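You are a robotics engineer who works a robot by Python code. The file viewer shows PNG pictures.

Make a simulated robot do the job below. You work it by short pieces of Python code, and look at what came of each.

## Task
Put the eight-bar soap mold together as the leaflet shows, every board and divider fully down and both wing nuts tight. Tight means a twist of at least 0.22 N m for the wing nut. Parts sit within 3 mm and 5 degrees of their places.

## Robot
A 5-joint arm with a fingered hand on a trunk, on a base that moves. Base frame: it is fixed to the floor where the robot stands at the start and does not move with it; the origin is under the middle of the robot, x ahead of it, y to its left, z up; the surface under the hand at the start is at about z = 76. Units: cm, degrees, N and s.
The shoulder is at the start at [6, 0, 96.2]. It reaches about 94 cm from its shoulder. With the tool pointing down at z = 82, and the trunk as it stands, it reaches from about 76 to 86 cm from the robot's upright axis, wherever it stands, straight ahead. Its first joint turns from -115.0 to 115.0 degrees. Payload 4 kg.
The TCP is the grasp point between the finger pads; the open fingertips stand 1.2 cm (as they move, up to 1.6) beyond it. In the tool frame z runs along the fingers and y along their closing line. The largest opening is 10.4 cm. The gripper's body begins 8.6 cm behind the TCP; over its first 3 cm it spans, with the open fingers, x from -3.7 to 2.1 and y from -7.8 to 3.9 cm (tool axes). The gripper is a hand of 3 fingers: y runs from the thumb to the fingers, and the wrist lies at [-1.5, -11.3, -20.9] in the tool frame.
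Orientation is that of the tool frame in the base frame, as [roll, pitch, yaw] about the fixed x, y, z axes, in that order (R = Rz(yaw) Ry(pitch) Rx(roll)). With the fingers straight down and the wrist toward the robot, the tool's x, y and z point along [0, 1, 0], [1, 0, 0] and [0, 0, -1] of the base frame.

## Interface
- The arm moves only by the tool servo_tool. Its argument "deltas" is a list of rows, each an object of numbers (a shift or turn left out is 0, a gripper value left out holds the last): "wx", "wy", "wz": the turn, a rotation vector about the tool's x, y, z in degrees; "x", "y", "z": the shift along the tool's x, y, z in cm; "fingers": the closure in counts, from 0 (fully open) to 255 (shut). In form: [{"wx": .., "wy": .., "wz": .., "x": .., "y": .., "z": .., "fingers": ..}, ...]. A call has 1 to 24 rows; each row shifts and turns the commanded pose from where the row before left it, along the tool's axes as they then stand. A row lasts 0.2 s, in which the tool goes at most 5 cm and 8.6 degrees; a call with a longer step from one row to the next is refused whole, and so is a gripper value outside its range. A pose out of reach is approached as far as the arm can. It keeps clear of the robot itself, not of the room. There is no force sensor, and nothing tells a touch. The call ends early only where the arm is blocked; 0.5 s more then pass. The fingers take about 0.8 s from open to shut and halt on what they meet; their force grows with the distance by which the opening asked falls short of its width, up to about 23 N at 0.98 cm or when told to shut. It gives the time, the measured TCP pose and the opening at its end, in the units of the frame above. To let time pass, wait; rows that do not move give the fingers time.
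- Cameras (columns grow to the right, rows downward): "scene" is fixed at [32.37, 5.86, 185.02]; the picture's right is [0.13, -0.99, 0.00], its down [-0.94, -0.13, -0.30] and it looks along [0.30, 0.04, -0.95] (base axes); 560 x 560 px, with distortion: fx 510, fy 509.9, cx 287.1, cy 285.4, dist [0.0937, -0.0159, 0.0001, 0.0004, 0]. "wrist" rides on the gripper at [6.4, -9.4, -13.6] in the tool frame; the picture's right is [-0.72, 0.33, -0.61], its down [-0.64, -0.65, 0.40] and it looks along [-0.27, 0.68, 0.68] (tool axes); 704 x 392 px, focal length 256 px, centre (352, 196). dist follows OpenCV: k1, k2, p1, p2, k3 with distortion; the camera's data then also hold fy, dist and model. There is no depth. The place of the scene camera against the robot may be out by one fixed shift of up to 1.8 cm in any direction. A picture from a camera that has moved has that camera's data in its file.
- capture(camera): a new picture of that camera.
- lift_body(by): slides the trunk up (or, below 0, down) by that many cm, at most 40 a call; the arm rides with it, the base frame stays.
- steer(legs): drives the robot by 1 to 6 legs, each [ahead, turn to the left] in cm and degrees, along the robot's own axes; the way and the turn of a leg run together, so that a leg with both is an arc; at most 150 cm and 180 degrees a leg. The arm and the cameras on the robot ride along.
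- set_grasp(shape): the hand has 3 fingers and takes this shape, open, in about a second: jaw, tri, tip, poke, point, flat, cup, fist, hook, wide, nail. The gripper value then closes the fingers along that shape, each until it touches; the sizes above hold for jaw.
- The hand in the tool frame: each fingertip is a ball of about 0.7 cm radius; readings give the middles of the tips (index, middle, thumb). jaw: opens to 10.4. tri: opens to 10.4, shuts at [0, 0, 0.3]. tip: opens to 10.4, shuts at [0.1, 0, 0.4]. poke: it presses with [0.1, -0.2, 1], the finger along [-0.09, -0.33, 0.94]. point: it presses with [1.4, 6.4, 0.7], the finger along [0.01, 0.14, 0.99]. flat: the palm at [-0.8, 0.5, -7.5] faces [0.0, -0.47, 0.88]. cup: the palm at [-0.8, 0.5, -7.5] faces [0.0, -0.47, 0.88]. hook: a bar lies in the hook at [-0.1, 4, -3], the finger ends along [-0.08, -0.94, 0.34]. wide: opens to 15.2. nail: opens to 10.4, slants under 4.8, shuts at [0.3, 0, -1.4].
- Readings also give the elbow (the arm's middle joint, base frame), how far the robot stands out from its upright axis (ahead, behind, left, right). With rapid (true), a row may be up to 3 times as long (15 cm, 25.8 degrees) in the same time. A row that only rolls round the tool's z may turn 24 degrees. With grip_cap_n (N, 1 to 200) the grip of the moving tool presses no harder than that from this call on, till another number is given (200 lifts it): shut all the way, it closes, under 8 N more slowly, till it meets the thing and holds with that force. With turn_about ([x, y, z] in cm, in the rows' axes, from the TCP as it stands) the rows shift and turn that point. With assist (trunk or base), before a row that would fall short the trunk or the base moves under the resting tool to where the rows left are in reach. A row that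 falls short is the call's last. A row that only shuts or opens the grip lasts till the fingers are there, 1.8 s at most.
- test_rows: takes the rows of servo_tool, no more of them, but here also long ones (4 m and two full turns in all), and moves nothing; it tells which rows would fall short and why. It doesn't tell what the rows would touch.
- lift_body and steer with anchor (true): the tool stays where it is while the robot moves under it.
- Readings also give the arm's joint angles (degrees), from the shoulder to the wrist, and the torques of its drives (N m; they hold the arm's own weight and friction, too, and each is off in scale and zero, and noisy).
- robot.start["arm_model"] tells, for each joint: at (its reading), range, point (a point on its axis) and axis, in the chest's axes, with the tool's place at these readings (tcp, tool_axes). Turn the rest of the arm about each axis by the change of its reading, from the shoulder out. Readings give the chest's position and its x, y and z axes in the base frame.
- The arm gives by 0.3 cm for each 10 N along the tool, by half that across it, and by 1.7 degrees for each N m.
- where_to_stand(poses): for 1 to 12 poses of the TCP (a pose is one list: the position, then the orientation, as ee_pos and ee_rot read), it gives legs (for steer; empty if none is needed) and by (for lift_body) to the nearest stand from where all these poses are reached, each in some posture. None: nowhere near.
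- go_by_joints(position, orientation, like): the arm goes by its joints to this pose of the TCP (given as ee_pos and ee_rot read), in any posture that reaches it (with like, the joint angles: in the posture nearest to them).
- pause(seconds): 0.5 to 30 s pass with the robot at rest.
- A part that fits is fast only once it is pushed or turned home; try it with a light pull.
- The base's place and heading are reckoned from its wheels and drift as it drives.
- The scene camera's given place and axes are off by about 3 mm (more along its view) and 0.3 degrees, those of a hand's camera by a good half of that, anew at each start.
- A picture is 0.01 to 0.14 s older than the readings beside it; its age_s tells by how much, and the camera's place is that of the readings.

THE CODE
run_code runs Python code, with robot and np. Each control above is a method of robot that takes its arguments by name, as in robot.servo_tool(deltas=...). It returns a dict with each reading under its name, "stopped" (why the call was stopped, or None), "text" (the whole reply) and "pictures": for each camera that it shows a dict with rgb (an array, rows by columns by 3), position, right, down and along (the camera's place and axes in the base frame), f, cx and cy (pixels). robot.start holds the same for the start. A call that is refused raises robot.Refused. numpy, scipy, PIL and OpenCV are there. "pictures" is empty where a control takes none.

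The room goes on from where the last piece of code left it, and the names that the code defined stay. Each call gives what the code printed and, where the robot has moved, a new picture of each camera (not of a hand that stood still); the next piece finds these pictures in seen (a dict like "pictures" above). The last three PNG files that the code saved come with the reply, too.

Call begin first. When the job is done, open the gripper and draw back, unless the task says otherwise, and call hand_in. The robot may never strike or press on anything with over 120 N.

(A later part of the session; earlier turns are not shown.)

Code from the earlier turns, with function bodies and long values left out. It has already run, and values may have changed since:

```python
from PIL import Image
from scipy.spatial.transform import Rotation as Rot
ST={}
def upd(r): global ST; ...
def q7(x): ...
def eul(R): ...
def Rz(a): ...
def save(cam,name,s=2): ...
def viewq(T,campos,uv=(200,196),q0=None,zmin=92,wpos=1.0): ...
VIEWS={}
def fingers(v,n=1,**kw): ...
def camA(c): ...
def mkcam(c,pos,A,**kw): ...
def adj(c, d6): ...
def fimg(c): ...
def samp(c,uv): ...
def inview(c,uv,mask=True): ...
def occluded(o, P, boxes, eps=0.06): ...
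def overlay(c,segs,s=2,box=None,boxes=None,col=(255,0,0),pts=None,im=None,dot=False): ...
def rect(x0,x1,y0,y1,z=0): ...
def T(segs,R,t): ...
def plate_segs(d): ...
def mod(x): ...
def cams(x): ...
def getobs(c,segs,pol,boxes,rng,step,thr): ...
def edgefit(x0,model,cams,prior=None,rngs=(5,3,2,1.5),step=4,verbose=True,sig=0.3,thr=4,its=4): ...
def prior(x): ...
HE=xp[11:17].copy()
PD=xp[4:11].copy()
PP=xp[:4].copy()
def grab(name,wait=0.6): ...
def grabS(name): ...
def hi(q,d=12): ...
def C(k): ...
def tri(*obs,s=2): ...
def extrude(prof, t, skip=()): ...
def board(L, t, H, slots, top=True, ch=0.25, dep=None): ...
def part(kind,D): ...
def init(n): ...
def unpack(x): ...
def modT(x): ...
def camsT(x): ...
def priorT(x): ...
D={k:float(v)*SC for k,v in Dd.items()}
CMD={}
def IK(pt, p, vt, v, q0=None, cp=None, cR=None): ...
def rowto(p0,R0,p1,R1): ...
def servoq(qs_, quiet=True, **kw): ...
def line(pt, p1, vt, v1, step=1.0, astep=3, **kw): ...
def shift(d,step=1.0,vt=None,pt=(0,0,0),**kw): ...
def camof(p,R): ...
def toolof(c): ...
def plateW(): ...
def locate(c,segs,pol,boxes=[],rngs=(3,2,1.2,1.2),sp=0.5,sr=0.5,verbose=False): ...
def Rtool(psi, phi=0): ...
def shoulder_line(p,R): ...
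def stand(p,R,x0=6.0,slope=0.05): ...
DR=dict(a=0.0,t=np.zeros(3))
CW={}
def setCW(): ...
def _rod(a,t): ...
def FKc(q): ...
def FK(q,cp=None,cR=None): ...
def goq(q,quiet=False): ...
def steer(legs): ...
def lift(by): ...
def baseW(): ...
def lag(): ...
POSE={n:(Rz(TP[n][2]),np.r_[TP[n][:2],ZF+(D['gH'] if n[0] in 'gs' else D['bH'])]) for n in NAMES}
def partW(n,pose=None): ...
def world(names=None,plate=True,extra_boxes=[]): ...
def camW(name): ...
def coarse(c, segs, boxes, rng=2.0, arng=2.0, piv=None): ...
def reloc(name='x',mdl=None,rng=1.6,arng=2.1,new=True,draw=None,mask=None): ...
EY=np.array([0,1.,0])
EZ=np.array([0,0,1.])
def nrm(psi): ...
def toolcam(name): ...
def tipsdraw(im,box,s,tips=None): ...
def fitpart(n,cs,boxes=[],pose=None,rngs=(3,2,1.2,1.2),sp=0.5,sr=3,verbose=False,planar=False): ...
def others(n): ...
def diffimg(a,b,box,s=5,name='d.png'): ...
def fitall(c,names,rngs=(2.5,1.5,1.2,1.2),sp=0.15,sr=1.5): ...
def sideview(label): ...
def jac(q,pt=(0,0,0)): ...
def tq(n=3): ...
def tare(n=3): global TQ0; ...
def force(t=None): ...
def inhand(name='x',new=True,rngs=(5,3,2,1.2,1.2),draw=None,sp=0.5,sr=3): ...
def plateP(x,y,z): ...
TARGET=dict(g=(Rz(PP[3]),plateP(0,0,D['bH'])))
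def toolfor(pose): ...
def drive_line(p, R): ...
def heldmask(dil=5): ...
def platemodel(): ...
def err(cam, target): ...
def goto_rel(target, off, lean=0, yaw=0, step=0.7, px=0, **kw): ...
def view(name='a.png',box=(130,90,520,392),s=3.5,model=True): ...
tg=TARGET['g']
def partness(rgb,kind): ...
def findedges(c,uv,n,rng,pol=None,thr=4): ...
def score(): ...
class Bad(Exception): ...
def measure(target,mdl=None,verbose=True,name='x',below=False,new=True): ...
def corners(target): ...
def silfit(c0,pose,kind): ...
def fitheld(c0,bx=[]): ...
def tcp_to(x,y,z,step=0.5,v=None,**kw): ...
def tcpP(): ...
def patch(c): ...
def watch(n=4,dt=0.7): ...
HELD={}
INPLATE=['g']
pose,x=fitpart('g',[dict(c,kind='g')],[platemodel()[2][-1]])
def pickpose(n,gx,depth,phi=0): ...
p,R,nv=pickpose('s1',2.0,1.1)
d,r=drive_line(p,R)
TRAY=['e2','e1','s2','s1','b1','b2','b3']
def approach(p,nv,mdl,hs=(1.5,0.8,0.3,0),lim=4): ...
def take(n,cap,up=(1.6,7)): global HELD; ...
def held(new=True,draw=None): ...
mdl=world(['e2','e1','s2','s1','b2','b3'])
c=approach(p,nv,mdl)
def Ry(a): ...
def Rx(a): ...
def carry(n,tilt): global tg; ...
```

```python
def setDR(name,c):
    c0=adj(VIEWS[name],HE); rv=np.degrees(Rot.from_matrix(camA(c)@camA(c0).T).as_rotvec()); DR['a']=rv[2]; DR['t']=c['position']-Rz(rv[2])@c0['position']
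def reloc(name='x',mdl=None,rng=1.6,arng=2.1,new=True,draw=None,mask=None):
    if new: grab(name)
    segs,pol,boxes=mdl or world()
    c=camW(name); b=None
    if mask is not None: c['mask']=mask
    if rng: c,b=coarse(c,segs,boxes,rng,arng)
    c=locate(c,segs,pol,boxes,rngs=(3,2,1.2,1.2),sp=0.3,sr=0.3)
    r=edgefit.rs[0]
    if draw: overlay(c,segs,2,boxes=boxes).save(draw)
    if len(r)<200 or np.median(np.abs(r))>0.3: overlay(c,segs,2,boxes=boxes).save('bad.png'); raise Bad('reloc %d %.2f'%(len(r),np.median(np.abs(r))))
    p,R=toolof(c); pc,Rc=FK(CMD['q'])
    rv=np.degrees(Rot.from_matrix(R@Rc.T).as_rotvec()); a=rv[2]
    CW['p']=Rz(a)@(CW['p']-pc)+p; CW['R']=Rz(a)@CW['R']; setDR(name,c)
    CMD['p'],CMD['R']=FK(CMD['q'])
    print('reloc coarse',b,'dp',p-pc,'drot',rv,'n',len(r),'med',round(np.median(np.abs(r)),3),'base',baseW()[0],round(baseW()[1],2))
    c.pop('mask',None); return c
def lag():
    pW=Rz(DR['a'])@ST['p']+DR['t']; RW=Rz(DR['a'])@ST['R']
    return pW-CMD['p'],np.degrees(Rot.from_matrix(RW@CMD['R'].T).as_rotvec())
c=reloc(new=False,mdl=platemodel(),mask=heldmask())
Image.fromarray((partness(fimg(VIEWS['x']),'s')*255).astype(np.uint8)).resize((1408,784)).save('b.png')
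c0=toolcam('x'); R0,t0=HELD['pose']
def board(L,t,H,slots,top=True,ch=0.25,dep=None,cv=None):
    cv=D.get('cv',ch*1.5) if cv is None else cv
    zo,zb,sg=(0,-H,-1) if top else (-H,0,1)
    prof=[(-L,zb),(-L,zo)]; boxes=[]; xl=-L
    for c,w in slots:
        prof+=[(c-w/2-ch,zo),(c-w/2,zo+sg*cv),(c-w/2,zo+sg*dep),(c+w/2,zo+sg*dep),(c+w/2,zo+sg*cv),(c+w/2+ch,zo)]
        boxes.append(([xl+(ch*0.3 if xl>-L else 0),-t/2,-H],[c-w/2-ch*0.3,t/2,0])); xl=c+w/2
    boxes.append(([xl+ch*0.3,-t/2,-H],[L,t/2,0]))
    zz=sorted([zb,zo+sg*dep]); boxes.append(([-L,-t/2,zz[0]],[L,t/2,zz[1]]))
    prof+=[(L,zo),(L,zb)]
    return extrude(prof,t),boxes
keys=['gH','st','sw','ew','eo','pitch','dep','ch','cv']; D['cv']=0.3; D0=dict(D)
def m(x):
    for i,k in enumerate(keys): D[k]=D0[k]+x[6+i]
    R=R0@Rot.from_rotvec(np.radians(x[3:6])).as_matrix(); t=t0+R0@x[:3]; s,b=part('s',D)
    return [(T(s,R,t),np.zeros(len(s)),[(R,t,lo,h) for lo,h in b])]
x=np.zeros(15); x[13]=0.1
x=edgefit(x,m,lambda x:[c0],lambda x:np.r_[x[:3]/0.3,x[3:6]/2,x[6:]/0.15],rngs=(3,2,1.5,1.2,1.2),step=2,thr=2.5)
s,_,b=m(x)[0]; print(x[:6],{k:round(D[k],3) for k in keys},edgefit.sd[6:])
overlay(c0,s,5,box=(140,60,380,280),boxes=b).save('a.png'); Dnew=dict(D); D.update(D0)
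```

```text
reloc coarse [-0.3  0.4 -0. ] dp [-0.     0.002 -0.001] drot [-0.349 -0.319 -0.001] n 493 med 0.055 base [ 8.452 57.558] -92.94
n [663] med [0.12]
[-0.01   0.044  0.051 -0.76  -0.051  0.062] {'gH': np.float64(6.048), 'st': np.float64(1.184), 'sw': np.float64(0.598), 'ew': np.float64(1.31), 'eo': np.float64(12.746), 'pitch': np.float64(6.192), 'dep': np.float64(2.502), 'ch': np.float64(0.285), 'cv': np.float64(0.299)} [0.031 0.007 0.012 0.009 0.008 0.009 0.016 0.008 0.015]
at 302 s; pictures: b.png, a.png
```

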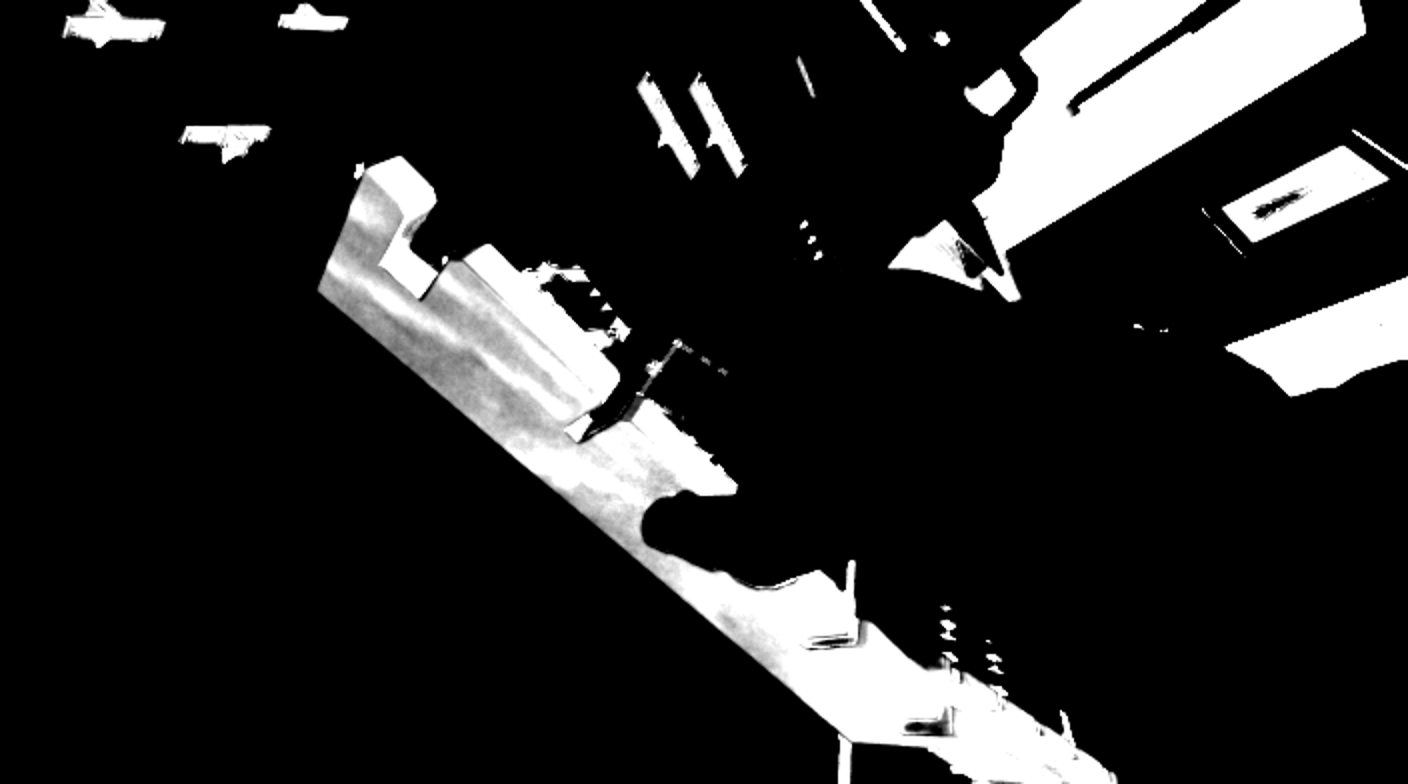

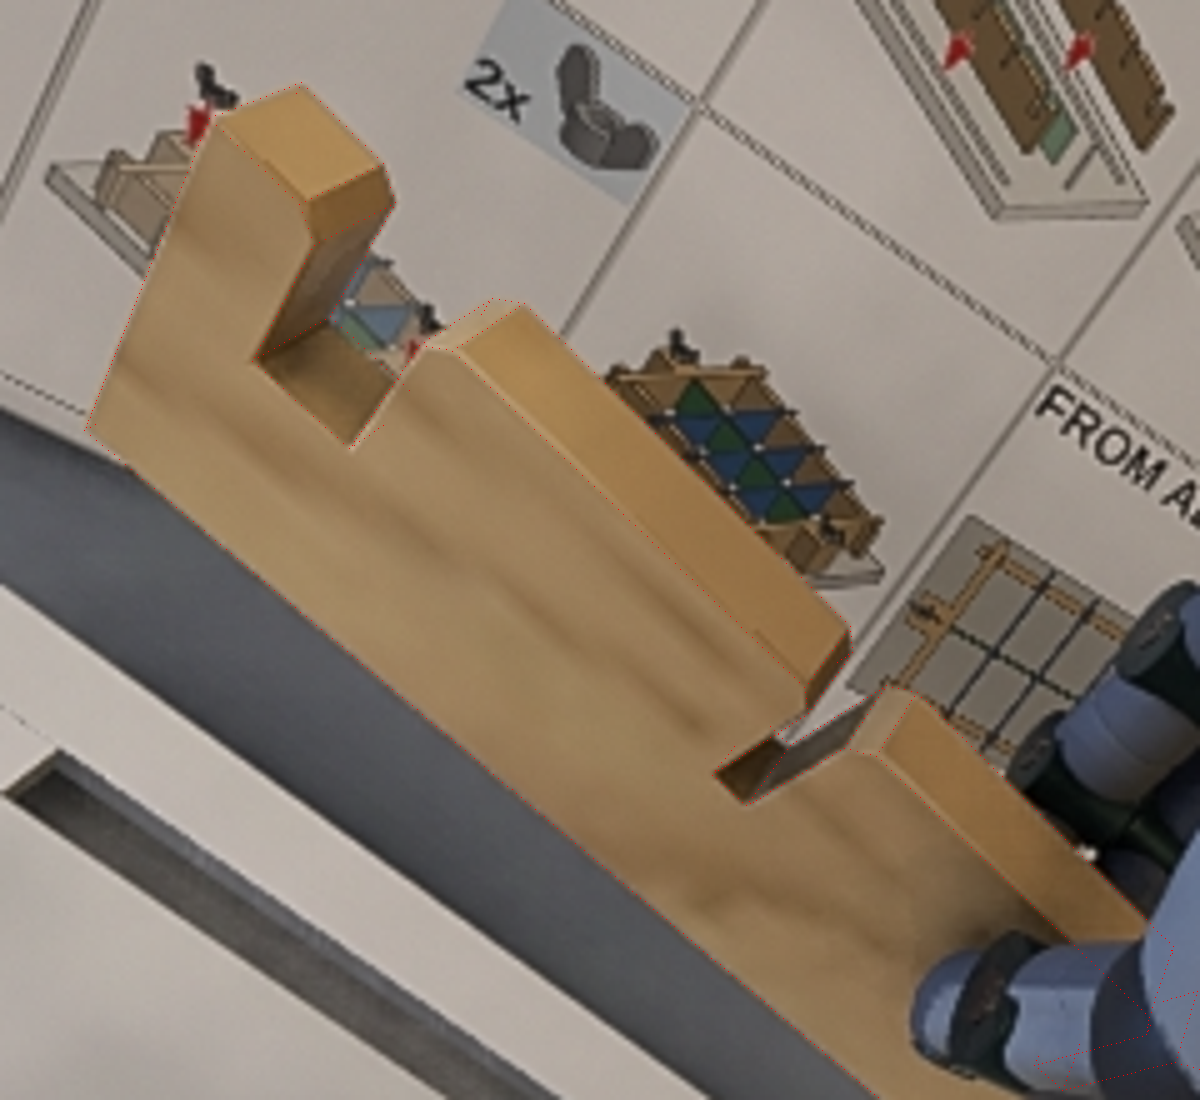

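```python
D.update(gH=6.0,bH=5.0,st=1.19,sw=0.6,ew=1.31,ch=0.29,cv=0.3,dep=2.5,dep2=2.5,ch2=0.29,pitch=6.2,eo=12.75,gt=0.49)
def partness(rgb,kind):
    r,g,b=rgb[...,0],rgb[...,1],rgb[...,2]; s=r+g+b+15
    if kind=='g': return np.clip(((g-(r+b)/2)/s-0.04)/0.05,0,1)
    if kind=='b': return np.clip(((b-r)/s-0.12)/0.06,0,1)
    return np.clip(((r-b)/s-0.075)/0.05,0,1)
def settargets():
    R=Rz(PP[3])
    TARGET.update(g=(R,plateP(0,0,5)),s1=(R,plateP(0,-PD[6],5)),s2=(R,plateP(0,PD[6],5)))
settargets(); POSE['g']=TARGET['g']; tg=TARGET['s1']
_measure=measure
def measure(target,**kw):
    out=_measure(target,**kw)
    if len(edgefit.rs[0])<200: view(); raise Bad('few plate points')
    return out
L=D['sL']
measure(tg); corners(tg)
goto_rel(tg,[0.5,0,4],px=-L,step=1); measure(tg); corners(tg)
goto_rel(tg,[0.5,0,1.4],px=-L,step=0.5); measure(tg); corners(tg); tare(2)
view(box=(100,50,560,392),s=3)
```

```text
bottom [ 0.455 -0.27  10.774] rot [-0.357 -4.468 -0.421] | slip [-0.01  0.03  0.04 -0.49 -0.05  0.06] n 534 509 med 0.12 0.05 tool dz 0.07
   corners +x [ 0.41  -0.375 11.921]  -x [ 0.5   -0.166  9.628]
bottom [ 0.44  -0.045  4.977] rot [-0.24  -4.788 -0.225] | slip [-0.   -0.   -0.   -0.11 -0.11  0.01] n 536 437 med 0.10 0.11 tool dz 0.00
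   corners +x [ 0.388 -0.1    6.205]  -x [0.491 0.01  3.748]
bottom [ 0.532 -0.129  2.602] rot [-1.148 -6.493  0.213] | slip [-0.06  0.05 -0.05 -1.29 -1.93  0.34] n 538 350 med 0.13 0.14 tool dz 0.05
   corners +x [ 0.437 -0.058  4.265]  -x [ 0.626 -0.2    0.938]
at 307 s; pictures: scene, wrist, a.png
```

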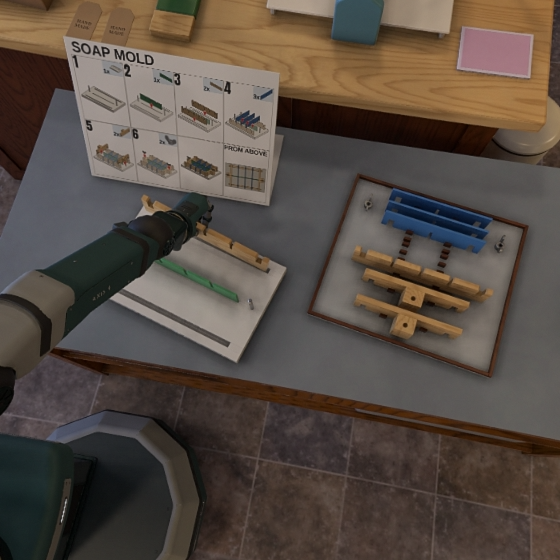

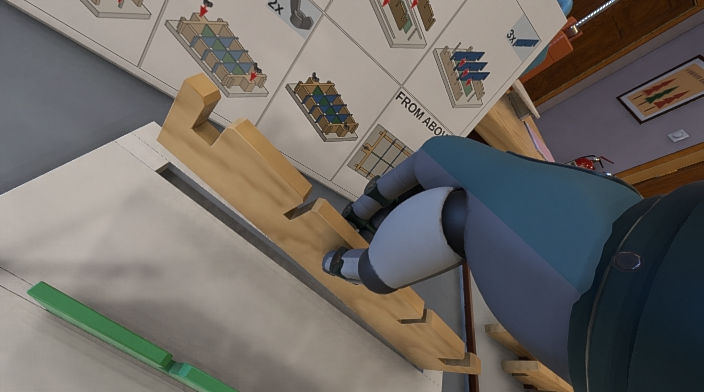

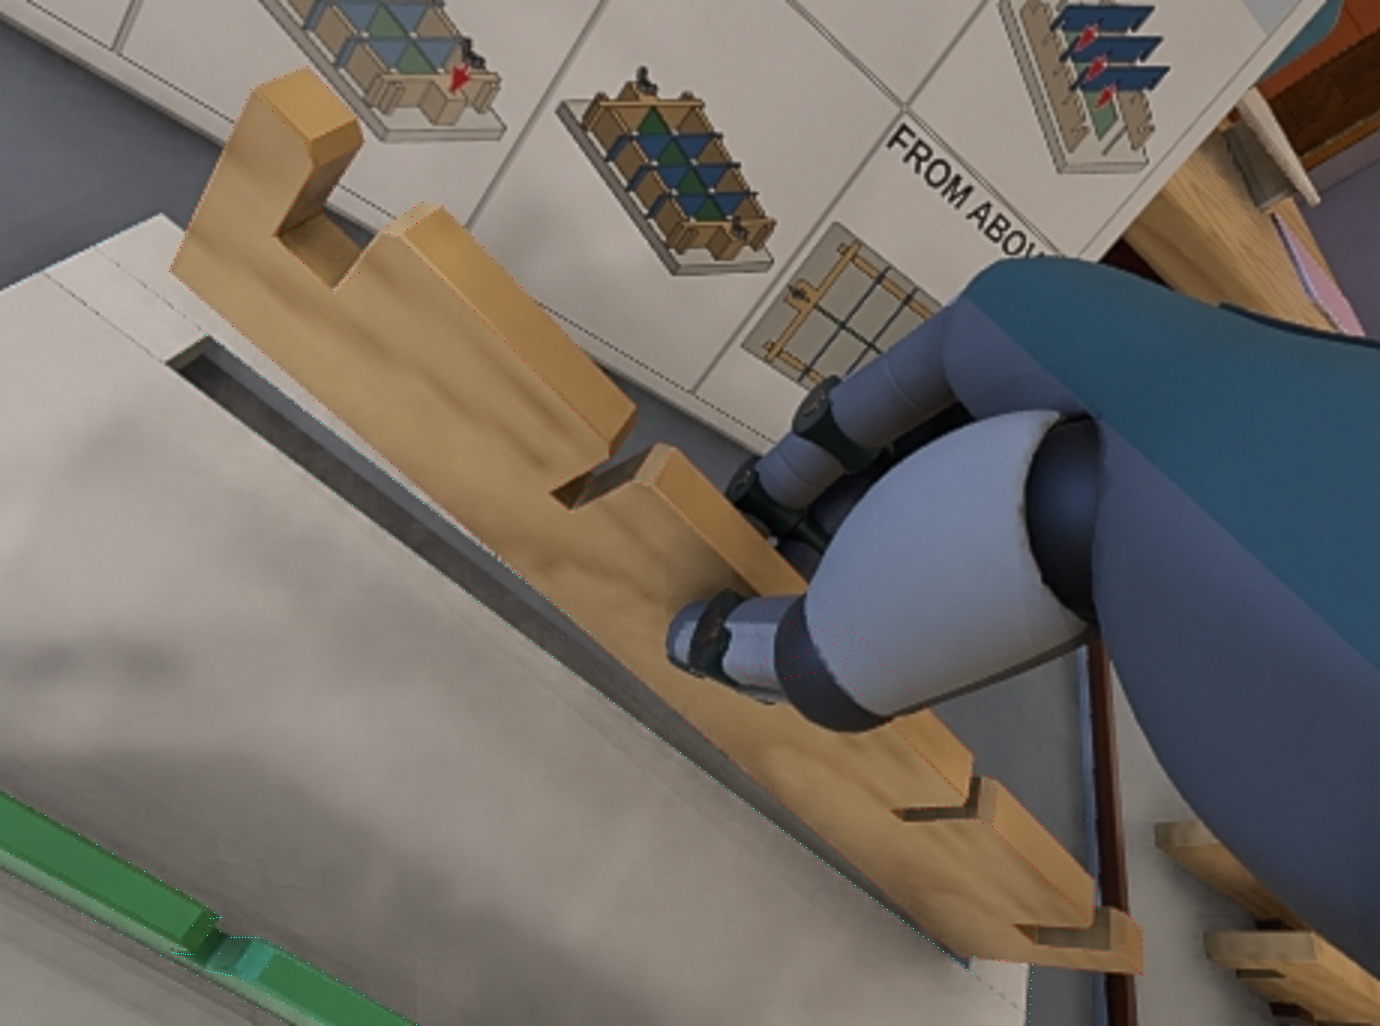

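```python
def nudge(dx,dy,dz,step=0.15,below=True,m=True):
    Rh=HELD['eff'][0]; shift(tg[0]@np.array([dx,dy,dz],float),step=step,vt=EY)
    if m:
        measure(tg,below=below); cs=corners(tg); F=force(); print('   F',tg[0].T@F); return cs,F
nudge(0,0.25,-0.1); nudge(0,0.05,-0.3)
view(box=(100,50,560,392),s=3)
```

```text
bottom [0.703 0.498 2.492] rot [-2.274 -5.732  0.206] | slip [ 0.   -0.    0.    0.05  0.07  0.02] n 539 157 med 0.14 0.17 tool dz 0.01
Traceback (most recent call last):
  File "code59", line 6, in <module>
    nudge(0,0.25,-0.1); nudge(0,0.05,-0.3)
    ~~~~~^^^^^^^^^^^^^
  File "code59", line 5, in nudge
    measure(tg,below=below); cs=corners(tg); F=force(); print('   F',tg[0].T@F); return cs,F
    ~~~~~~~^^^^^^^^^^^^^^^^
  File "code58", line 15, in measure
    if len(edgefit.rs[0])<200: view(); raise Bad('few plate points')
                                       ^^^^^^^^^^^^^^^^^^^^^^^^^^^^^
Bad: few plate points
at 309 s; pictures: scene, wrist, a.png
```

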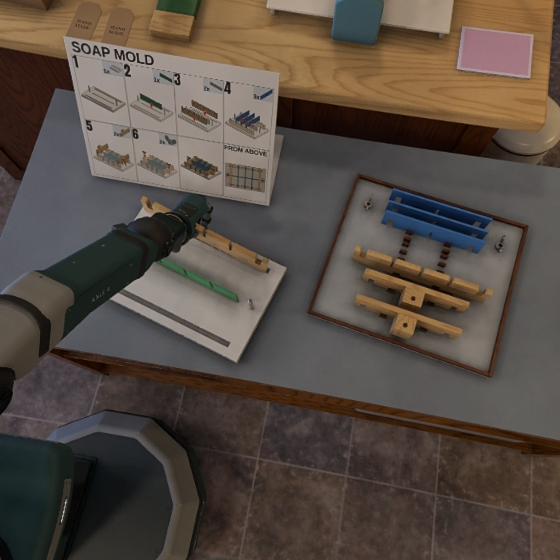

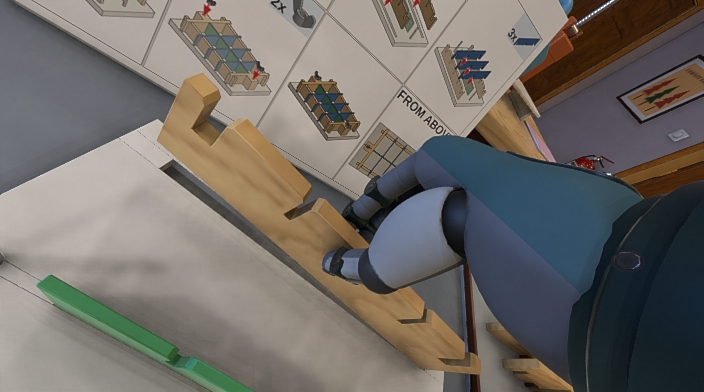

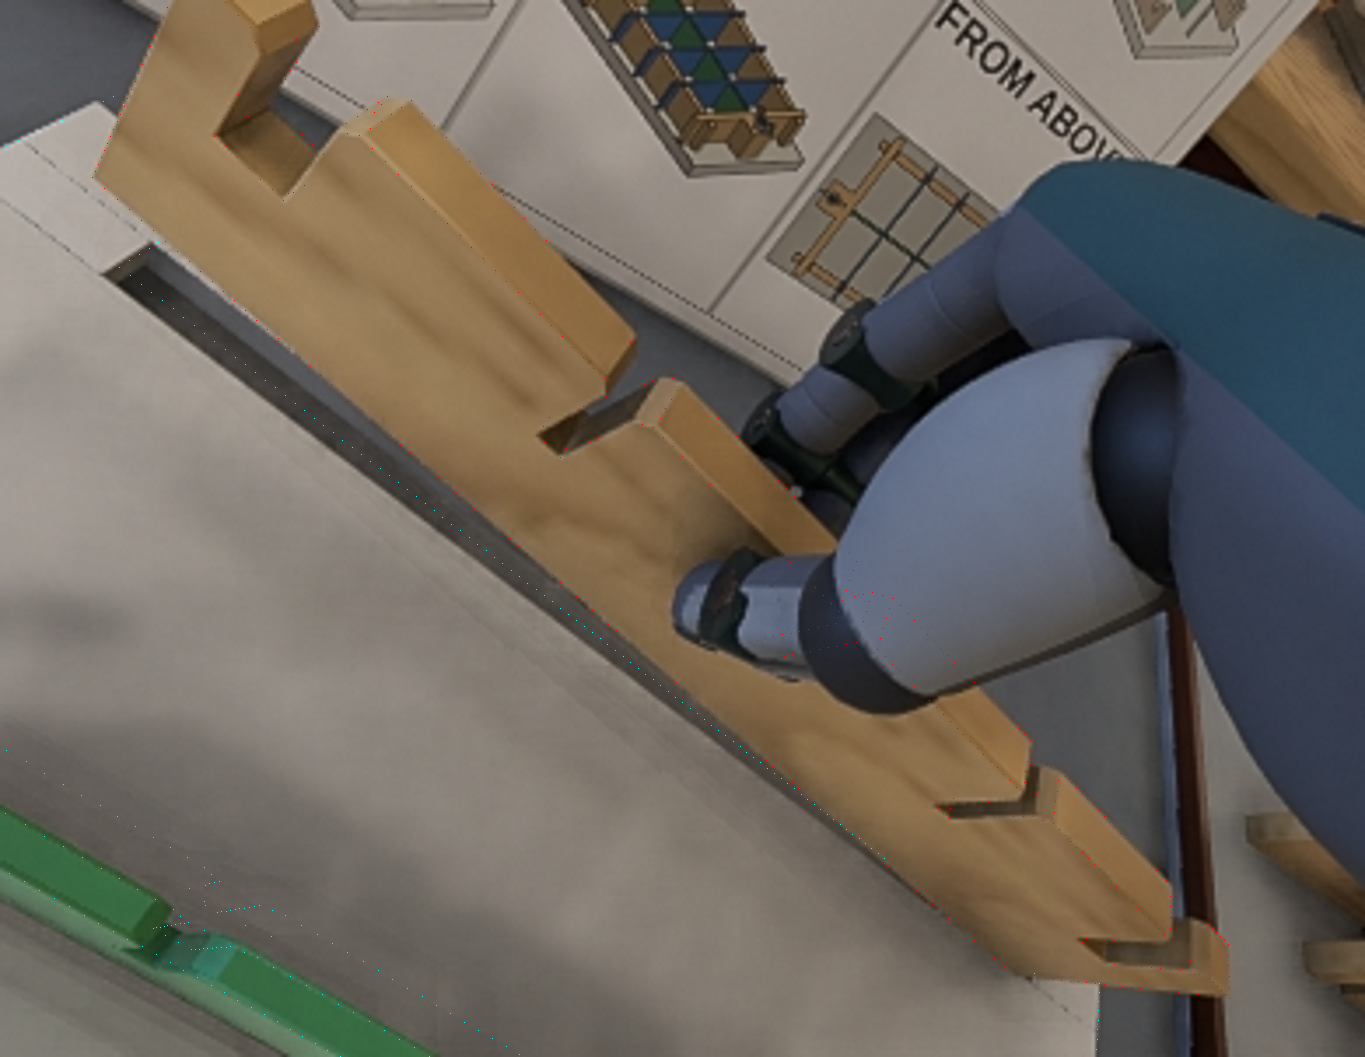

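```python
OFF=[np.eye(3),np.zeros(3)]
def bestloc(name,mdl,mask):
    p,R=FK(CMD['q']); V=VIEWS[name]; gs=[]
    for pp,RR in ((p+R@OFF[1],R@OFF[0]),(p,R)):
        g=camof(pp,RR); gs.append(mkcam(V,g['position'],camA(g)))
    gs.append(camW(name)); best=None
    for g in gs:
        for rngs in ((2,1.2,1.2),(5,4,3,2,1.2,1.2)):
            g=dict(g,mask=mask)
            try: c=locate(g,*mdl,rngs=rngs,sp=0.2,sr=0.4)
            except Exception as e: continue
            sc=score()
            if best is None or sc>best[0]+3: best=(sc,c,edgefit.rs[0])
    c=best[1]; c.pop('mask',None); return c,best[2]
def measure(target,mdl=None,verbose=True,name='x',below=False,new=True):
    if new: grab(name,0.5)
    c0=toolcam(name); p,R=FK(CMD['q']); mdl=mdl or platemodel()
    bx=[(R.T@Rb,R.T@(tb-p),lo,h) for Rb,tb,lo,h in mdl[2]] if below else []
    pose,x,r1=fitheld(c0,bx); old=HELD['pose']; HELD['pose']=pose
    c,r2=bestloc(name,mdl,heldmask(3))
    e,er,(Rb,tb)=err(c,target); H=D['gH'] if HELD['n'][0] in 'gs' else D['bH']
    HELD.update(eff=(R.T@Rb,R.T@(tb-p)),cam=c,W=(Rb,tb),H=H)
    eb=target[0].T@(tb-Rb[:,2]*H-(target[1]-target[0][:,2]*H)); HELD.update(eb=eb,er=er)
    m1,m2=np.median(np.abs(r1)),np.median(np.abs(r2)); pv,Rv=toolof(c)
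    if verbose: print('bottom',eb,'rot',er,'| slip',x.round(2),'n',len(r1),len(r2),'med %.2f %.2f'%(m1,m2),'tool d',(target[0].T@(pv-p)).round(2))
    if m1>0.27 or m2>0.27 or len(r2)<200:
        HELD['pose']=old; view(); raise Bad('poor fit')
    OFF[0]=R.T@Rv; OFF[1]=R.T@(pv-p)
    return eb,er
measure(tg,below=True,new=False); corners(tg)
view(box=(20,50,500,392),s=3)
```

```text
bottom [0.561 0.152 2.486] rot [-1.105 -6.467  0.203] | slip [ 0. -0. -0.  0.  0. -0.] n 539 327 med 0.14 0.12 tool d [-0.24 -0.14  0.03]
   corners +x [0.467 0.22  4.143]  -x [0.654 0.084 0.829]
at 309 s; pictures: a.png
```

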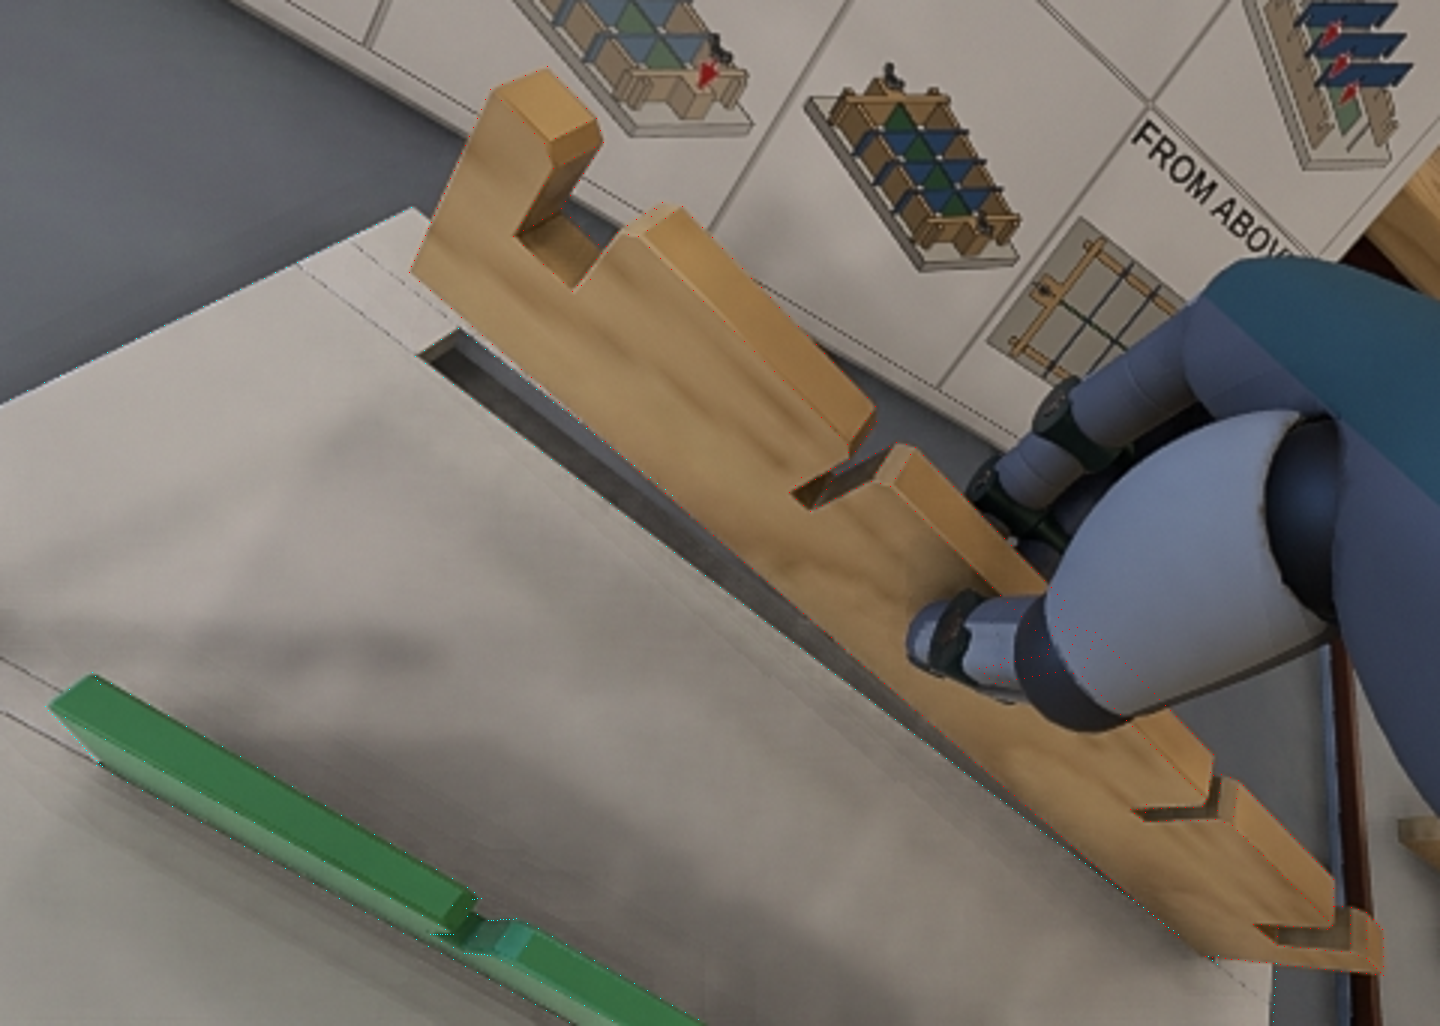

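```python
def jointloc(c,names,mask=None,rngs=(2,1.5,1.2),upd_pose=True):
    c=dict(c); 
    if mask is not None: c['mask']=mask
    prt=[part(n[0],D) for n in names]; ps_,pp_=plateW(); pb=(Rz(PP[3]),PP[:3],[-PD[0],-PD[1],-2],[PD[0],PD[1],0])
    def ps(x):
        out=[]
        for i,n in enumerate(names):
            R0,t0=TARGET[n]; v=x[6+6*i:12+6*i]; R=R0@Rot.from_rotvec(np.radians(v[3:])).as_matrix(); piv=np.array([0,0,-5.])
            out.append((R,t0+R0@(v[:3]+piv)-R@piv))
        return out
    def m(x):
        S=[ps_];P=[pp_];B=[pb]
        for (R,t),(s,b) in zip(ps(x),prt): S.append(T(s,R,t)); P.append(np.zeros(len(s))); B+=[(R,t,lo,h) for lo,h in b]
        return [(np.concatenate(S),np.concatenate(P),B)]
    w=np.r_[[0.3]*3,[0.3]*3,np.tile([0.06,0.03,0.03,1.5,0.05,0.1],len(names))]
    x0=np.zeros(len(w))
    for i,n in enumerate(names): x0[6+6*i:12+6*i]=PLAY.get(n,np.zeros(6))
    x=edgefit(x0,m,lambda x:[adj(c,x[:6])],lambda x:x/w,rngs=rngs,step=3,verbose=False)
    if upd_pose:
        for i,(n,p) in enumerate(zip(names,ps(x))): POSE[n]=p; PLAY[n]=x[6+6*i:12+6*i]
    c=adj(c,x[:6]); c.pop('mask',None); return c
PLAY={}
_bestloc=bestloc
def bestloc(name,mdl,mask):
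    c,r=_bestloc(name,mdl,mask)
    if INPLATE:
        c=jointloc(c,INPLATE,mask); r=edgefit.rs[0]
    return c,r
for i in range(2): measure(tg,below=True,new=False); corners(tg); print(PLAY)
c=HELD['cam']; sg,b=partW('s1',HELD['W']); im=overlay(c,[],12,box=(380,320,480,390)); im.save('a.png')
```

```text
bottom [0.592 0.142 2.486] rot [-0.768 -6.268  0.18 ] | slip [ 0.  0.  0.  0.  0. -0.] n 539 329 med 0.14 0.07 tool d [-0.19 -0.18  0.02]
   corners +x [0.504 0.199 4.092]  -x [0.68  0.085 0.879]
{'g': array([ 0.047, -0.036, -0.013,  0.023,  0.01 ,  0.019])}
bottom [0.602 0.143 2.499] rot [-0.675 -6.156  0.157] | slip [ 0.  0.  0. -0.  0. -0.] n 539 349 med 0.14 0.07 tool d [-0.17 -0.18  0.03]
   corners +x [0.517 0.192 4.077]  -x [0.687 0.093 0.922]
{'g': array([ 0.065, -0.034, -0.008,  0.122,  0.008,  0.013])}
at 309 s; pictures: a.png
```

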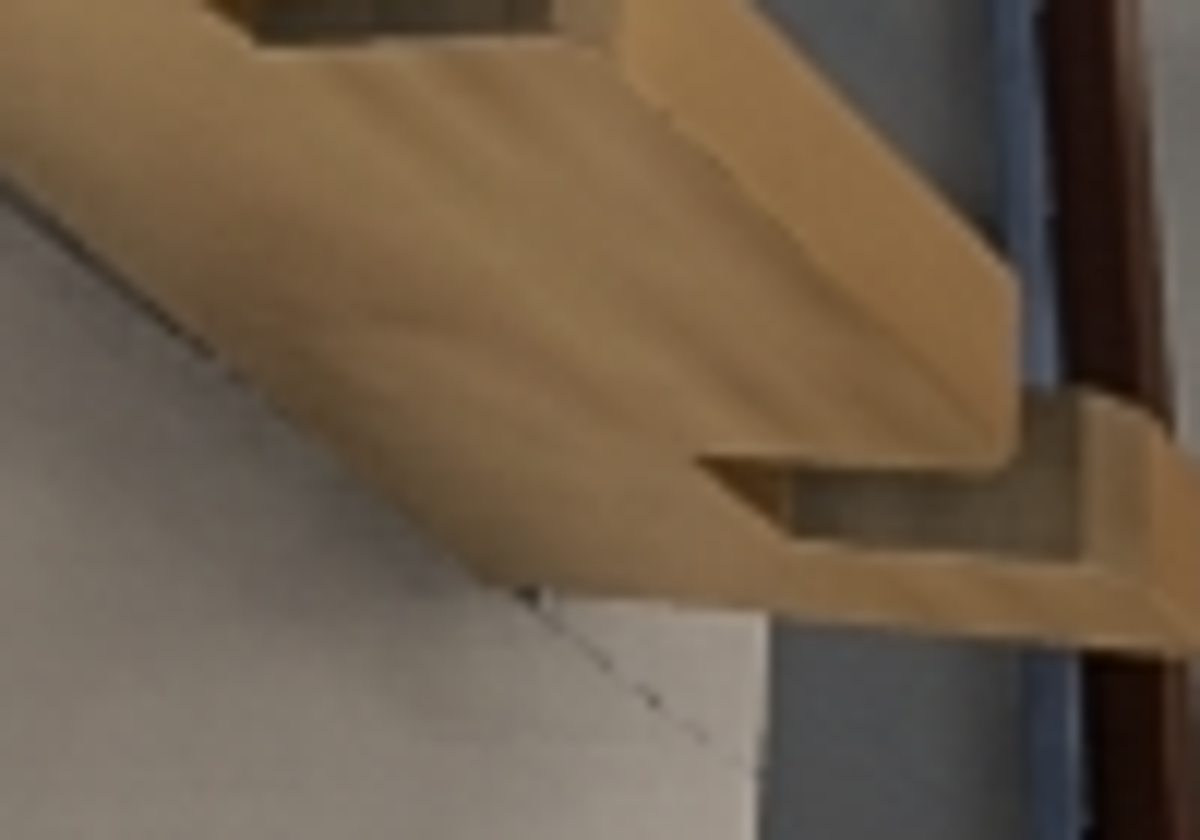

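```python
nudge(0,-0.12,-0.1); nudge(0,0,-0.15)
view(box=(20,50,500,392),s=3)
```

```text
bottom [0.552 0.036 2.411] rot [-0.596 -5.818 -0.483] | slip [-0.    0.01  0.02  0.01  0.34 -0.65] n 537 332 med 0.14 0.06 tool d [-0.18 -0.19  0.03]
   corners +x [ 0.476 -0.08   3.903]  -x [0.628 0.152 0.919]
   F [-0.047  0.007  0.096]
bottom [0.534 0.044 2.3  ] rot [-0.485 -5.447 -0.502] | slip [ 0.01 -0.    0.02  0.08  0.43 -0.04] n 539 323 med 0.15 0.06 tool d [-0.17 -0.19  0.06]
   corners +x [ 0.467 -0.079  3.697]  -x [0.601 0.167 0.903]
   F [ 0.013 -0.076  0.081]
at 311 s; pictures: scene, wrist, a.png
```

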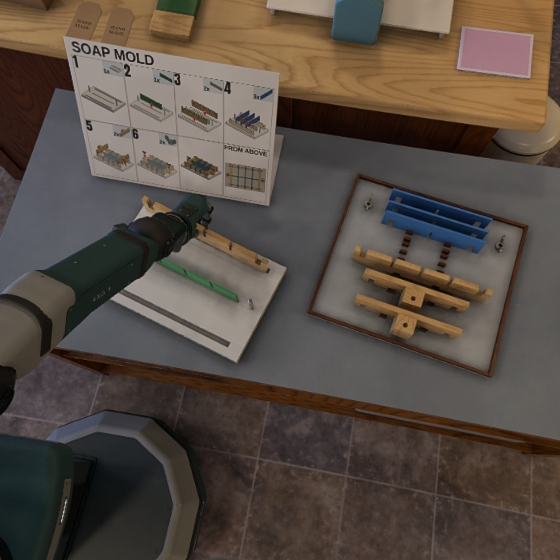

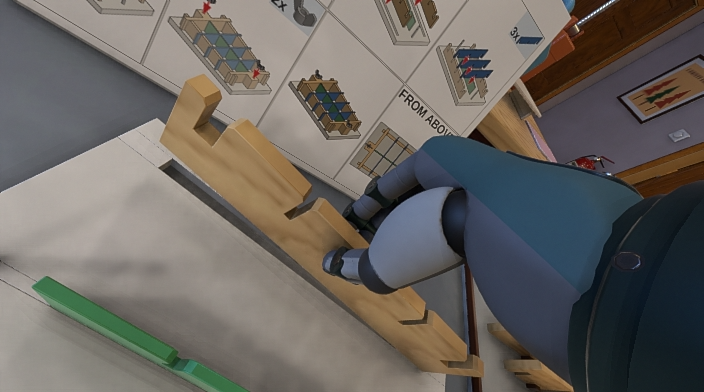

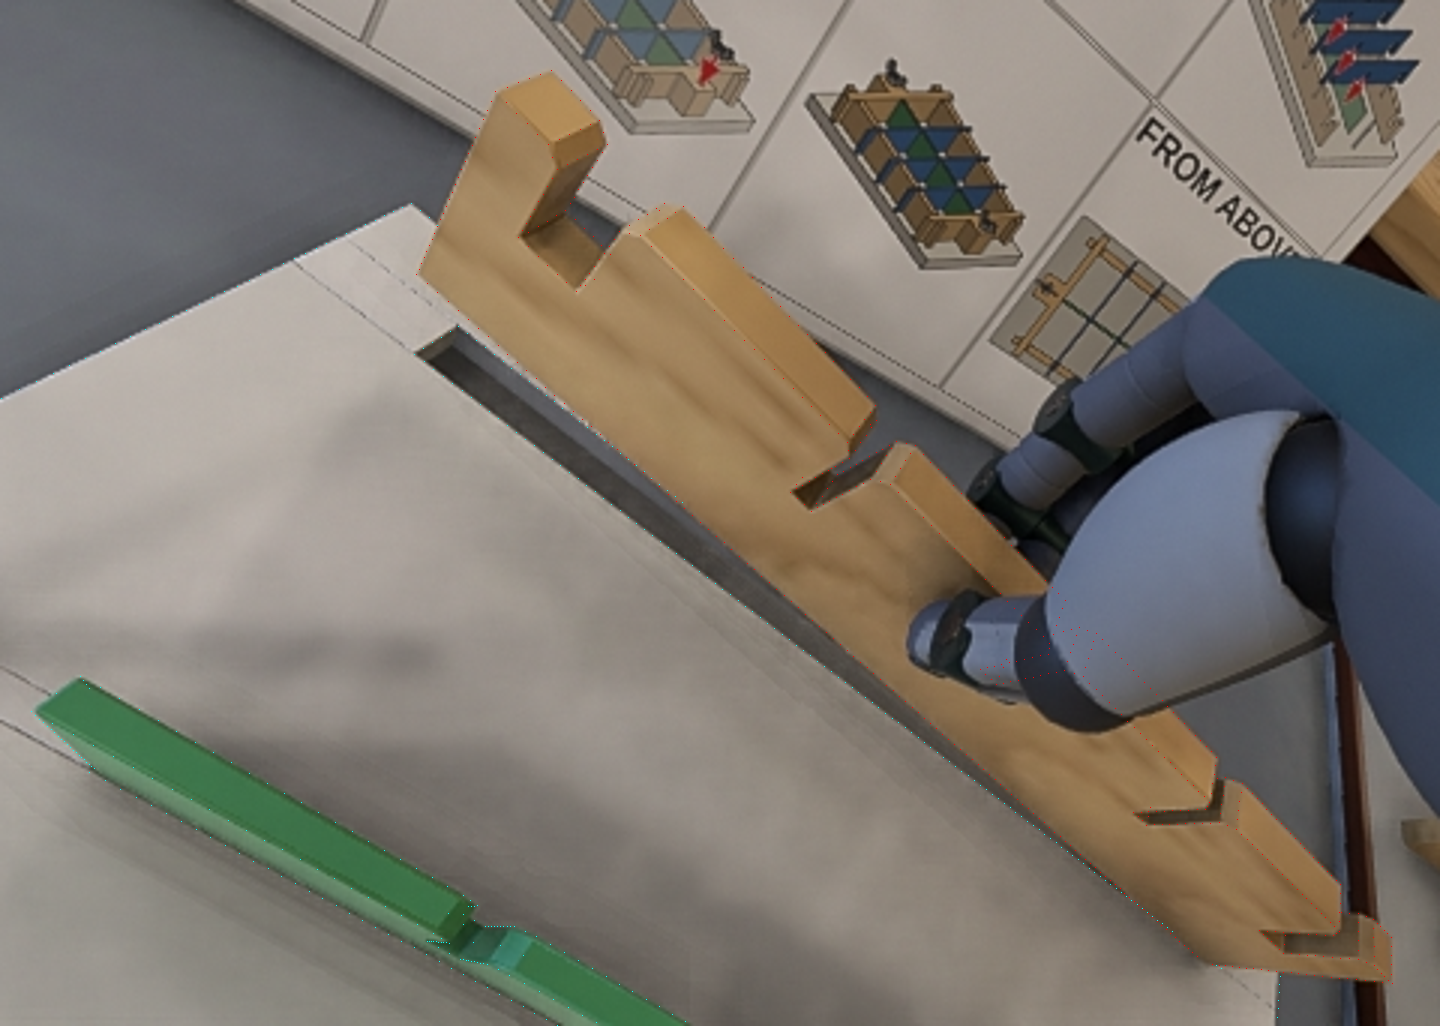

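```python
cs,F=nudge(0,0,0.55)
for i in range(3):
    if abs(cs[1][1])<0.035 and cs[1][2]>1.02: break
    cs,F=nudge(0,-cs[1][1]+0.0,1.15-cs[1][2])
```

```text
bottom [0.661 0.066 2.829] rot [-0.588 -6.372 -0.427] | slip [-0.03 -0.   -0.04 -0.08 -0.92  0.07] n 538 366 med 0.14 0.05 tool d [-0.12 -0.15  0.07]
   corners +x [ 0.569 -0.035  4.462]  -x [0.752 0.167 1.195]
   F [0.017 0.014 0.068]
bottom [ 0.631 -0.068  2.757] rot [-0.441 -6.324 -0.069] | slip [-0.   -0.02  0.    0.19  0.01  0.36] n 538 372 med 0.14 0.05 tool d [-0.14 -0.12  0.04]
   corners +x [ 0.542 -0.079  4.378]  -x [ 0.721 -0.056  1.136]
   F [ 0.015 -0.14  -0.125]
bottom [ 0.626 -0.063  2.759] rot [-0.12  -6.145  0.455] | slip [ 0.01 -0.04 -0.01  0.36  0.14  0.52] n 538 376 med 0.13 0.06 tool d [-0.14 -0.17  0.03]
   corners +x [0.541 0.055 4.334]  -x [ 0.711 -0.182  1.184]
   F [-0.059  0.     0.   ]
bottom [0.57  0.124 2.702] rot [-0.098 -6.122  0.441] | slip [-0.   -0.   -0.    0.05 -0.04  0.02] n 534 357 med 0.14 0.07 tool d [-0.19 -0.16  0.01]
   corners +x [0.486 0.239 4.271]  -x [0.655 0.01  1.133]
   F [-0.222  0.057  0.209]
at 316 s; pictures: scene, wrist
```

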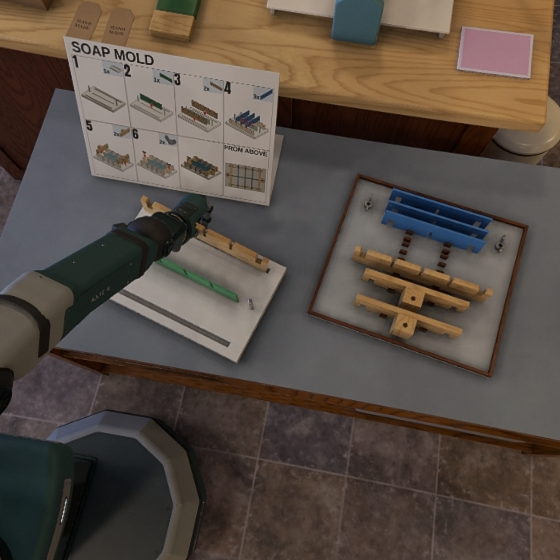

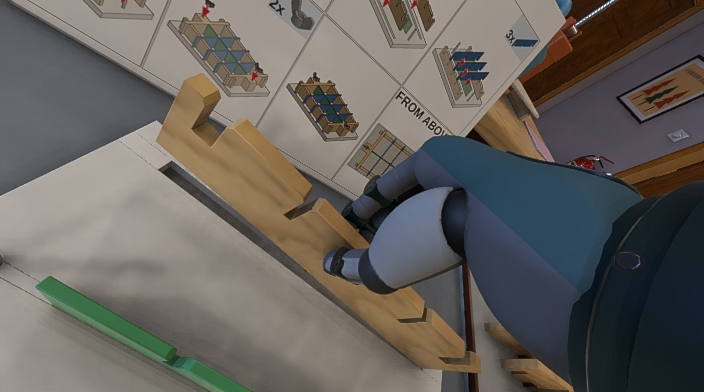

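```python
cs,F=nudge(0,-0.04,-0.5)
```

```text
bottom [0.668 0.094 2.226] rot [-0.35  -6.108  0.587] | slip [ 0.01  0.    0.   -0.28 -0.02  0.11] n 520 323 med 0.12 0.07 tool d [-0.1  -0.13  0.03]
   corners +x [0.584 0.249 3.791]  -x [ 0.753 -0.061  0.661]
   F [-0.067 -0.266 -0.051]
at 318 s; pictures: scene, wrist
```

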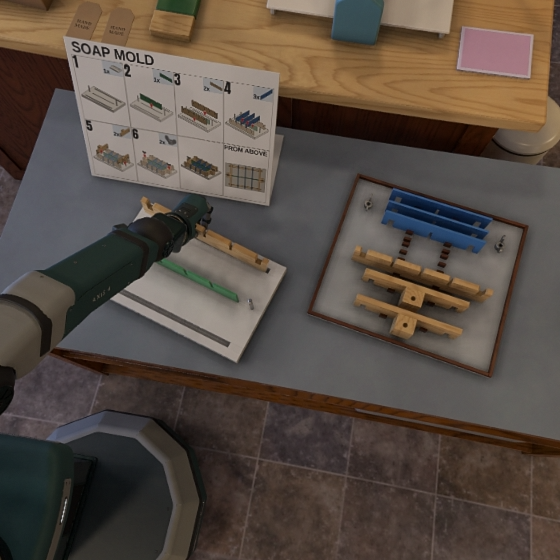

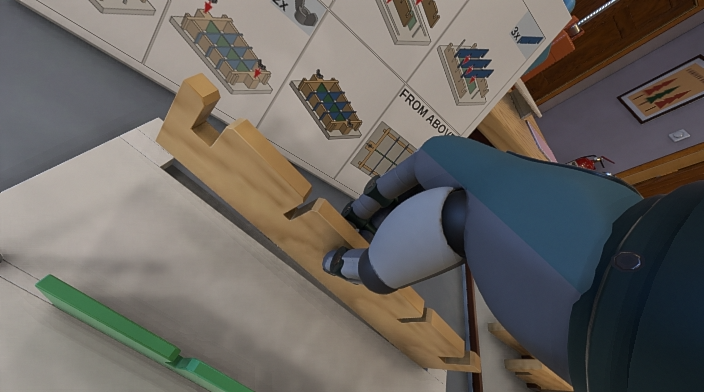

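```python
for d in ((0,-0.12,-0.6),(-0.15,0,-0.6),(-0.15,0,-0.45)):
    cs,F=nudge(*d)
    if np.linalg.norm(F)>4: break
```

```text
bottom [ 0.669 -0.034  1.706] rot [-0.286 -6.143  0.165] | slip [ 0.01  0.01 -0.    0.06 -0.02 -0.43] n 494 317 med 0.12 0.07 tool d [-0.11 -0.15  0.11]
   corners +x [0.585 0.012 3.28 ]  -x [ 0.754 -0.081  0.132]
   F [-0.039 -0.613 -0.595]
bottom [ 0.313 -0.06   1.161] rot [-0.445 -4.446  0.09 ] | slip [ 0.05  0.01  0.06 -0.14  1.55 -0.03] n 473 307 med 0.12 0.07 tool d [-0.18 -0.17  0.12]
   corners +x [ 0.268 -0.032  2.302]  -x [ 0.357 -0.087  0.021]
   F [-0.04  -0.523 -0.279]
bottom [ 0.069 -0.089  0.746] rot [-0.219 -2.965 -0.049] | slip [ 0.05 -0.01  0.05  0.27  1.56 -0.14] n 442 281 med 0.15 0.07 tool d [-0.17 -0.21  0.11]
   corners +x [ 0.049 -0.1    1.507]  -x [ 0.089 -0.078 -0.015]
   F [ 0.019 -0.426 -0.028]
at 323 s; pictures: scene, wrist
```

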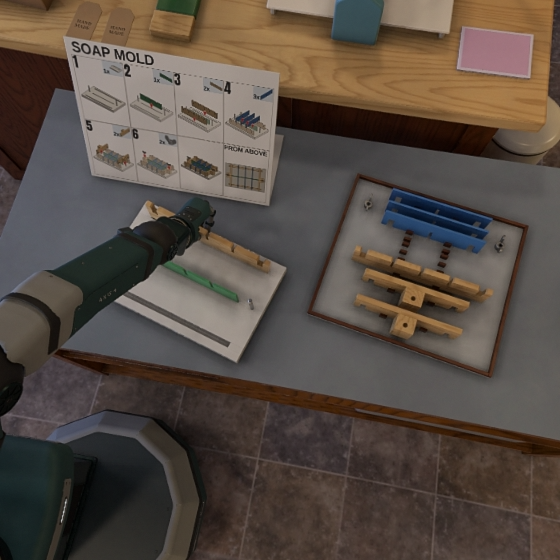

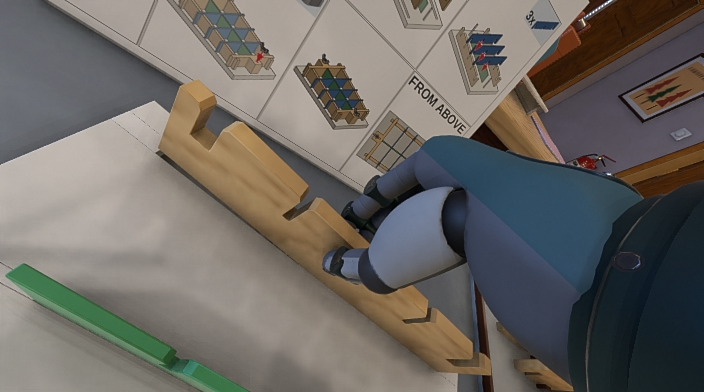

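```python
for d in ((0.0,0.03,-0.45),(0.12,0,-0.45),(0.03,0,-0.2)):
    cs,F=nudge(*d)
    if np.linalg.norm(F)>4: break
view(box=(20,50,500,392),s=3)
```

```text
bottom [ 0.011 -0.111  0.395] rot [-0.471 -1.498 -0.091] | slip [ 0.09  0.01  0.05 -0.21  1.38 -0.06] n 399 282 med 0.15 0.06 tool d [-0.16 -0.25  0.15]
   corners +x [ 0.006 -0.132  0.779]  -x [ 0.016 -0.089  0.01 ]
   F [ 2.913 -0.479  0.513]
bottom [-0.01  -0.109 -0.009] rot [-0.651  0.073 -0.079] | slip [ 0.05  0.    0.05 -0.18  1.62 -0.  ] n 396 289 med 0.14 0.07 tool d [-0.18 -0.23  0.15]
   corners +x [-0.01  -0.13  -0.027]  -x [-0.01  -0.089  0.01 ]
   F [ 2.215 -0.826  0.228]
bottom [-0.015 -0.098 -0.031] rot [-0.516  0.06  -0.084] | slip [-0.01 -0.    0.04  0.24  0.02 -0.07] n 403 288 med 0.13 0.06 tool d [-0.21 -0.23  0.29]
   corners +x [-0.015 -0.12  -0.047]  -x [-0.015 -0.077 -0.016]
   F [ 1.321 -0.511  3.471]
at 327 s; pictures: scene, wrist, a.png
```

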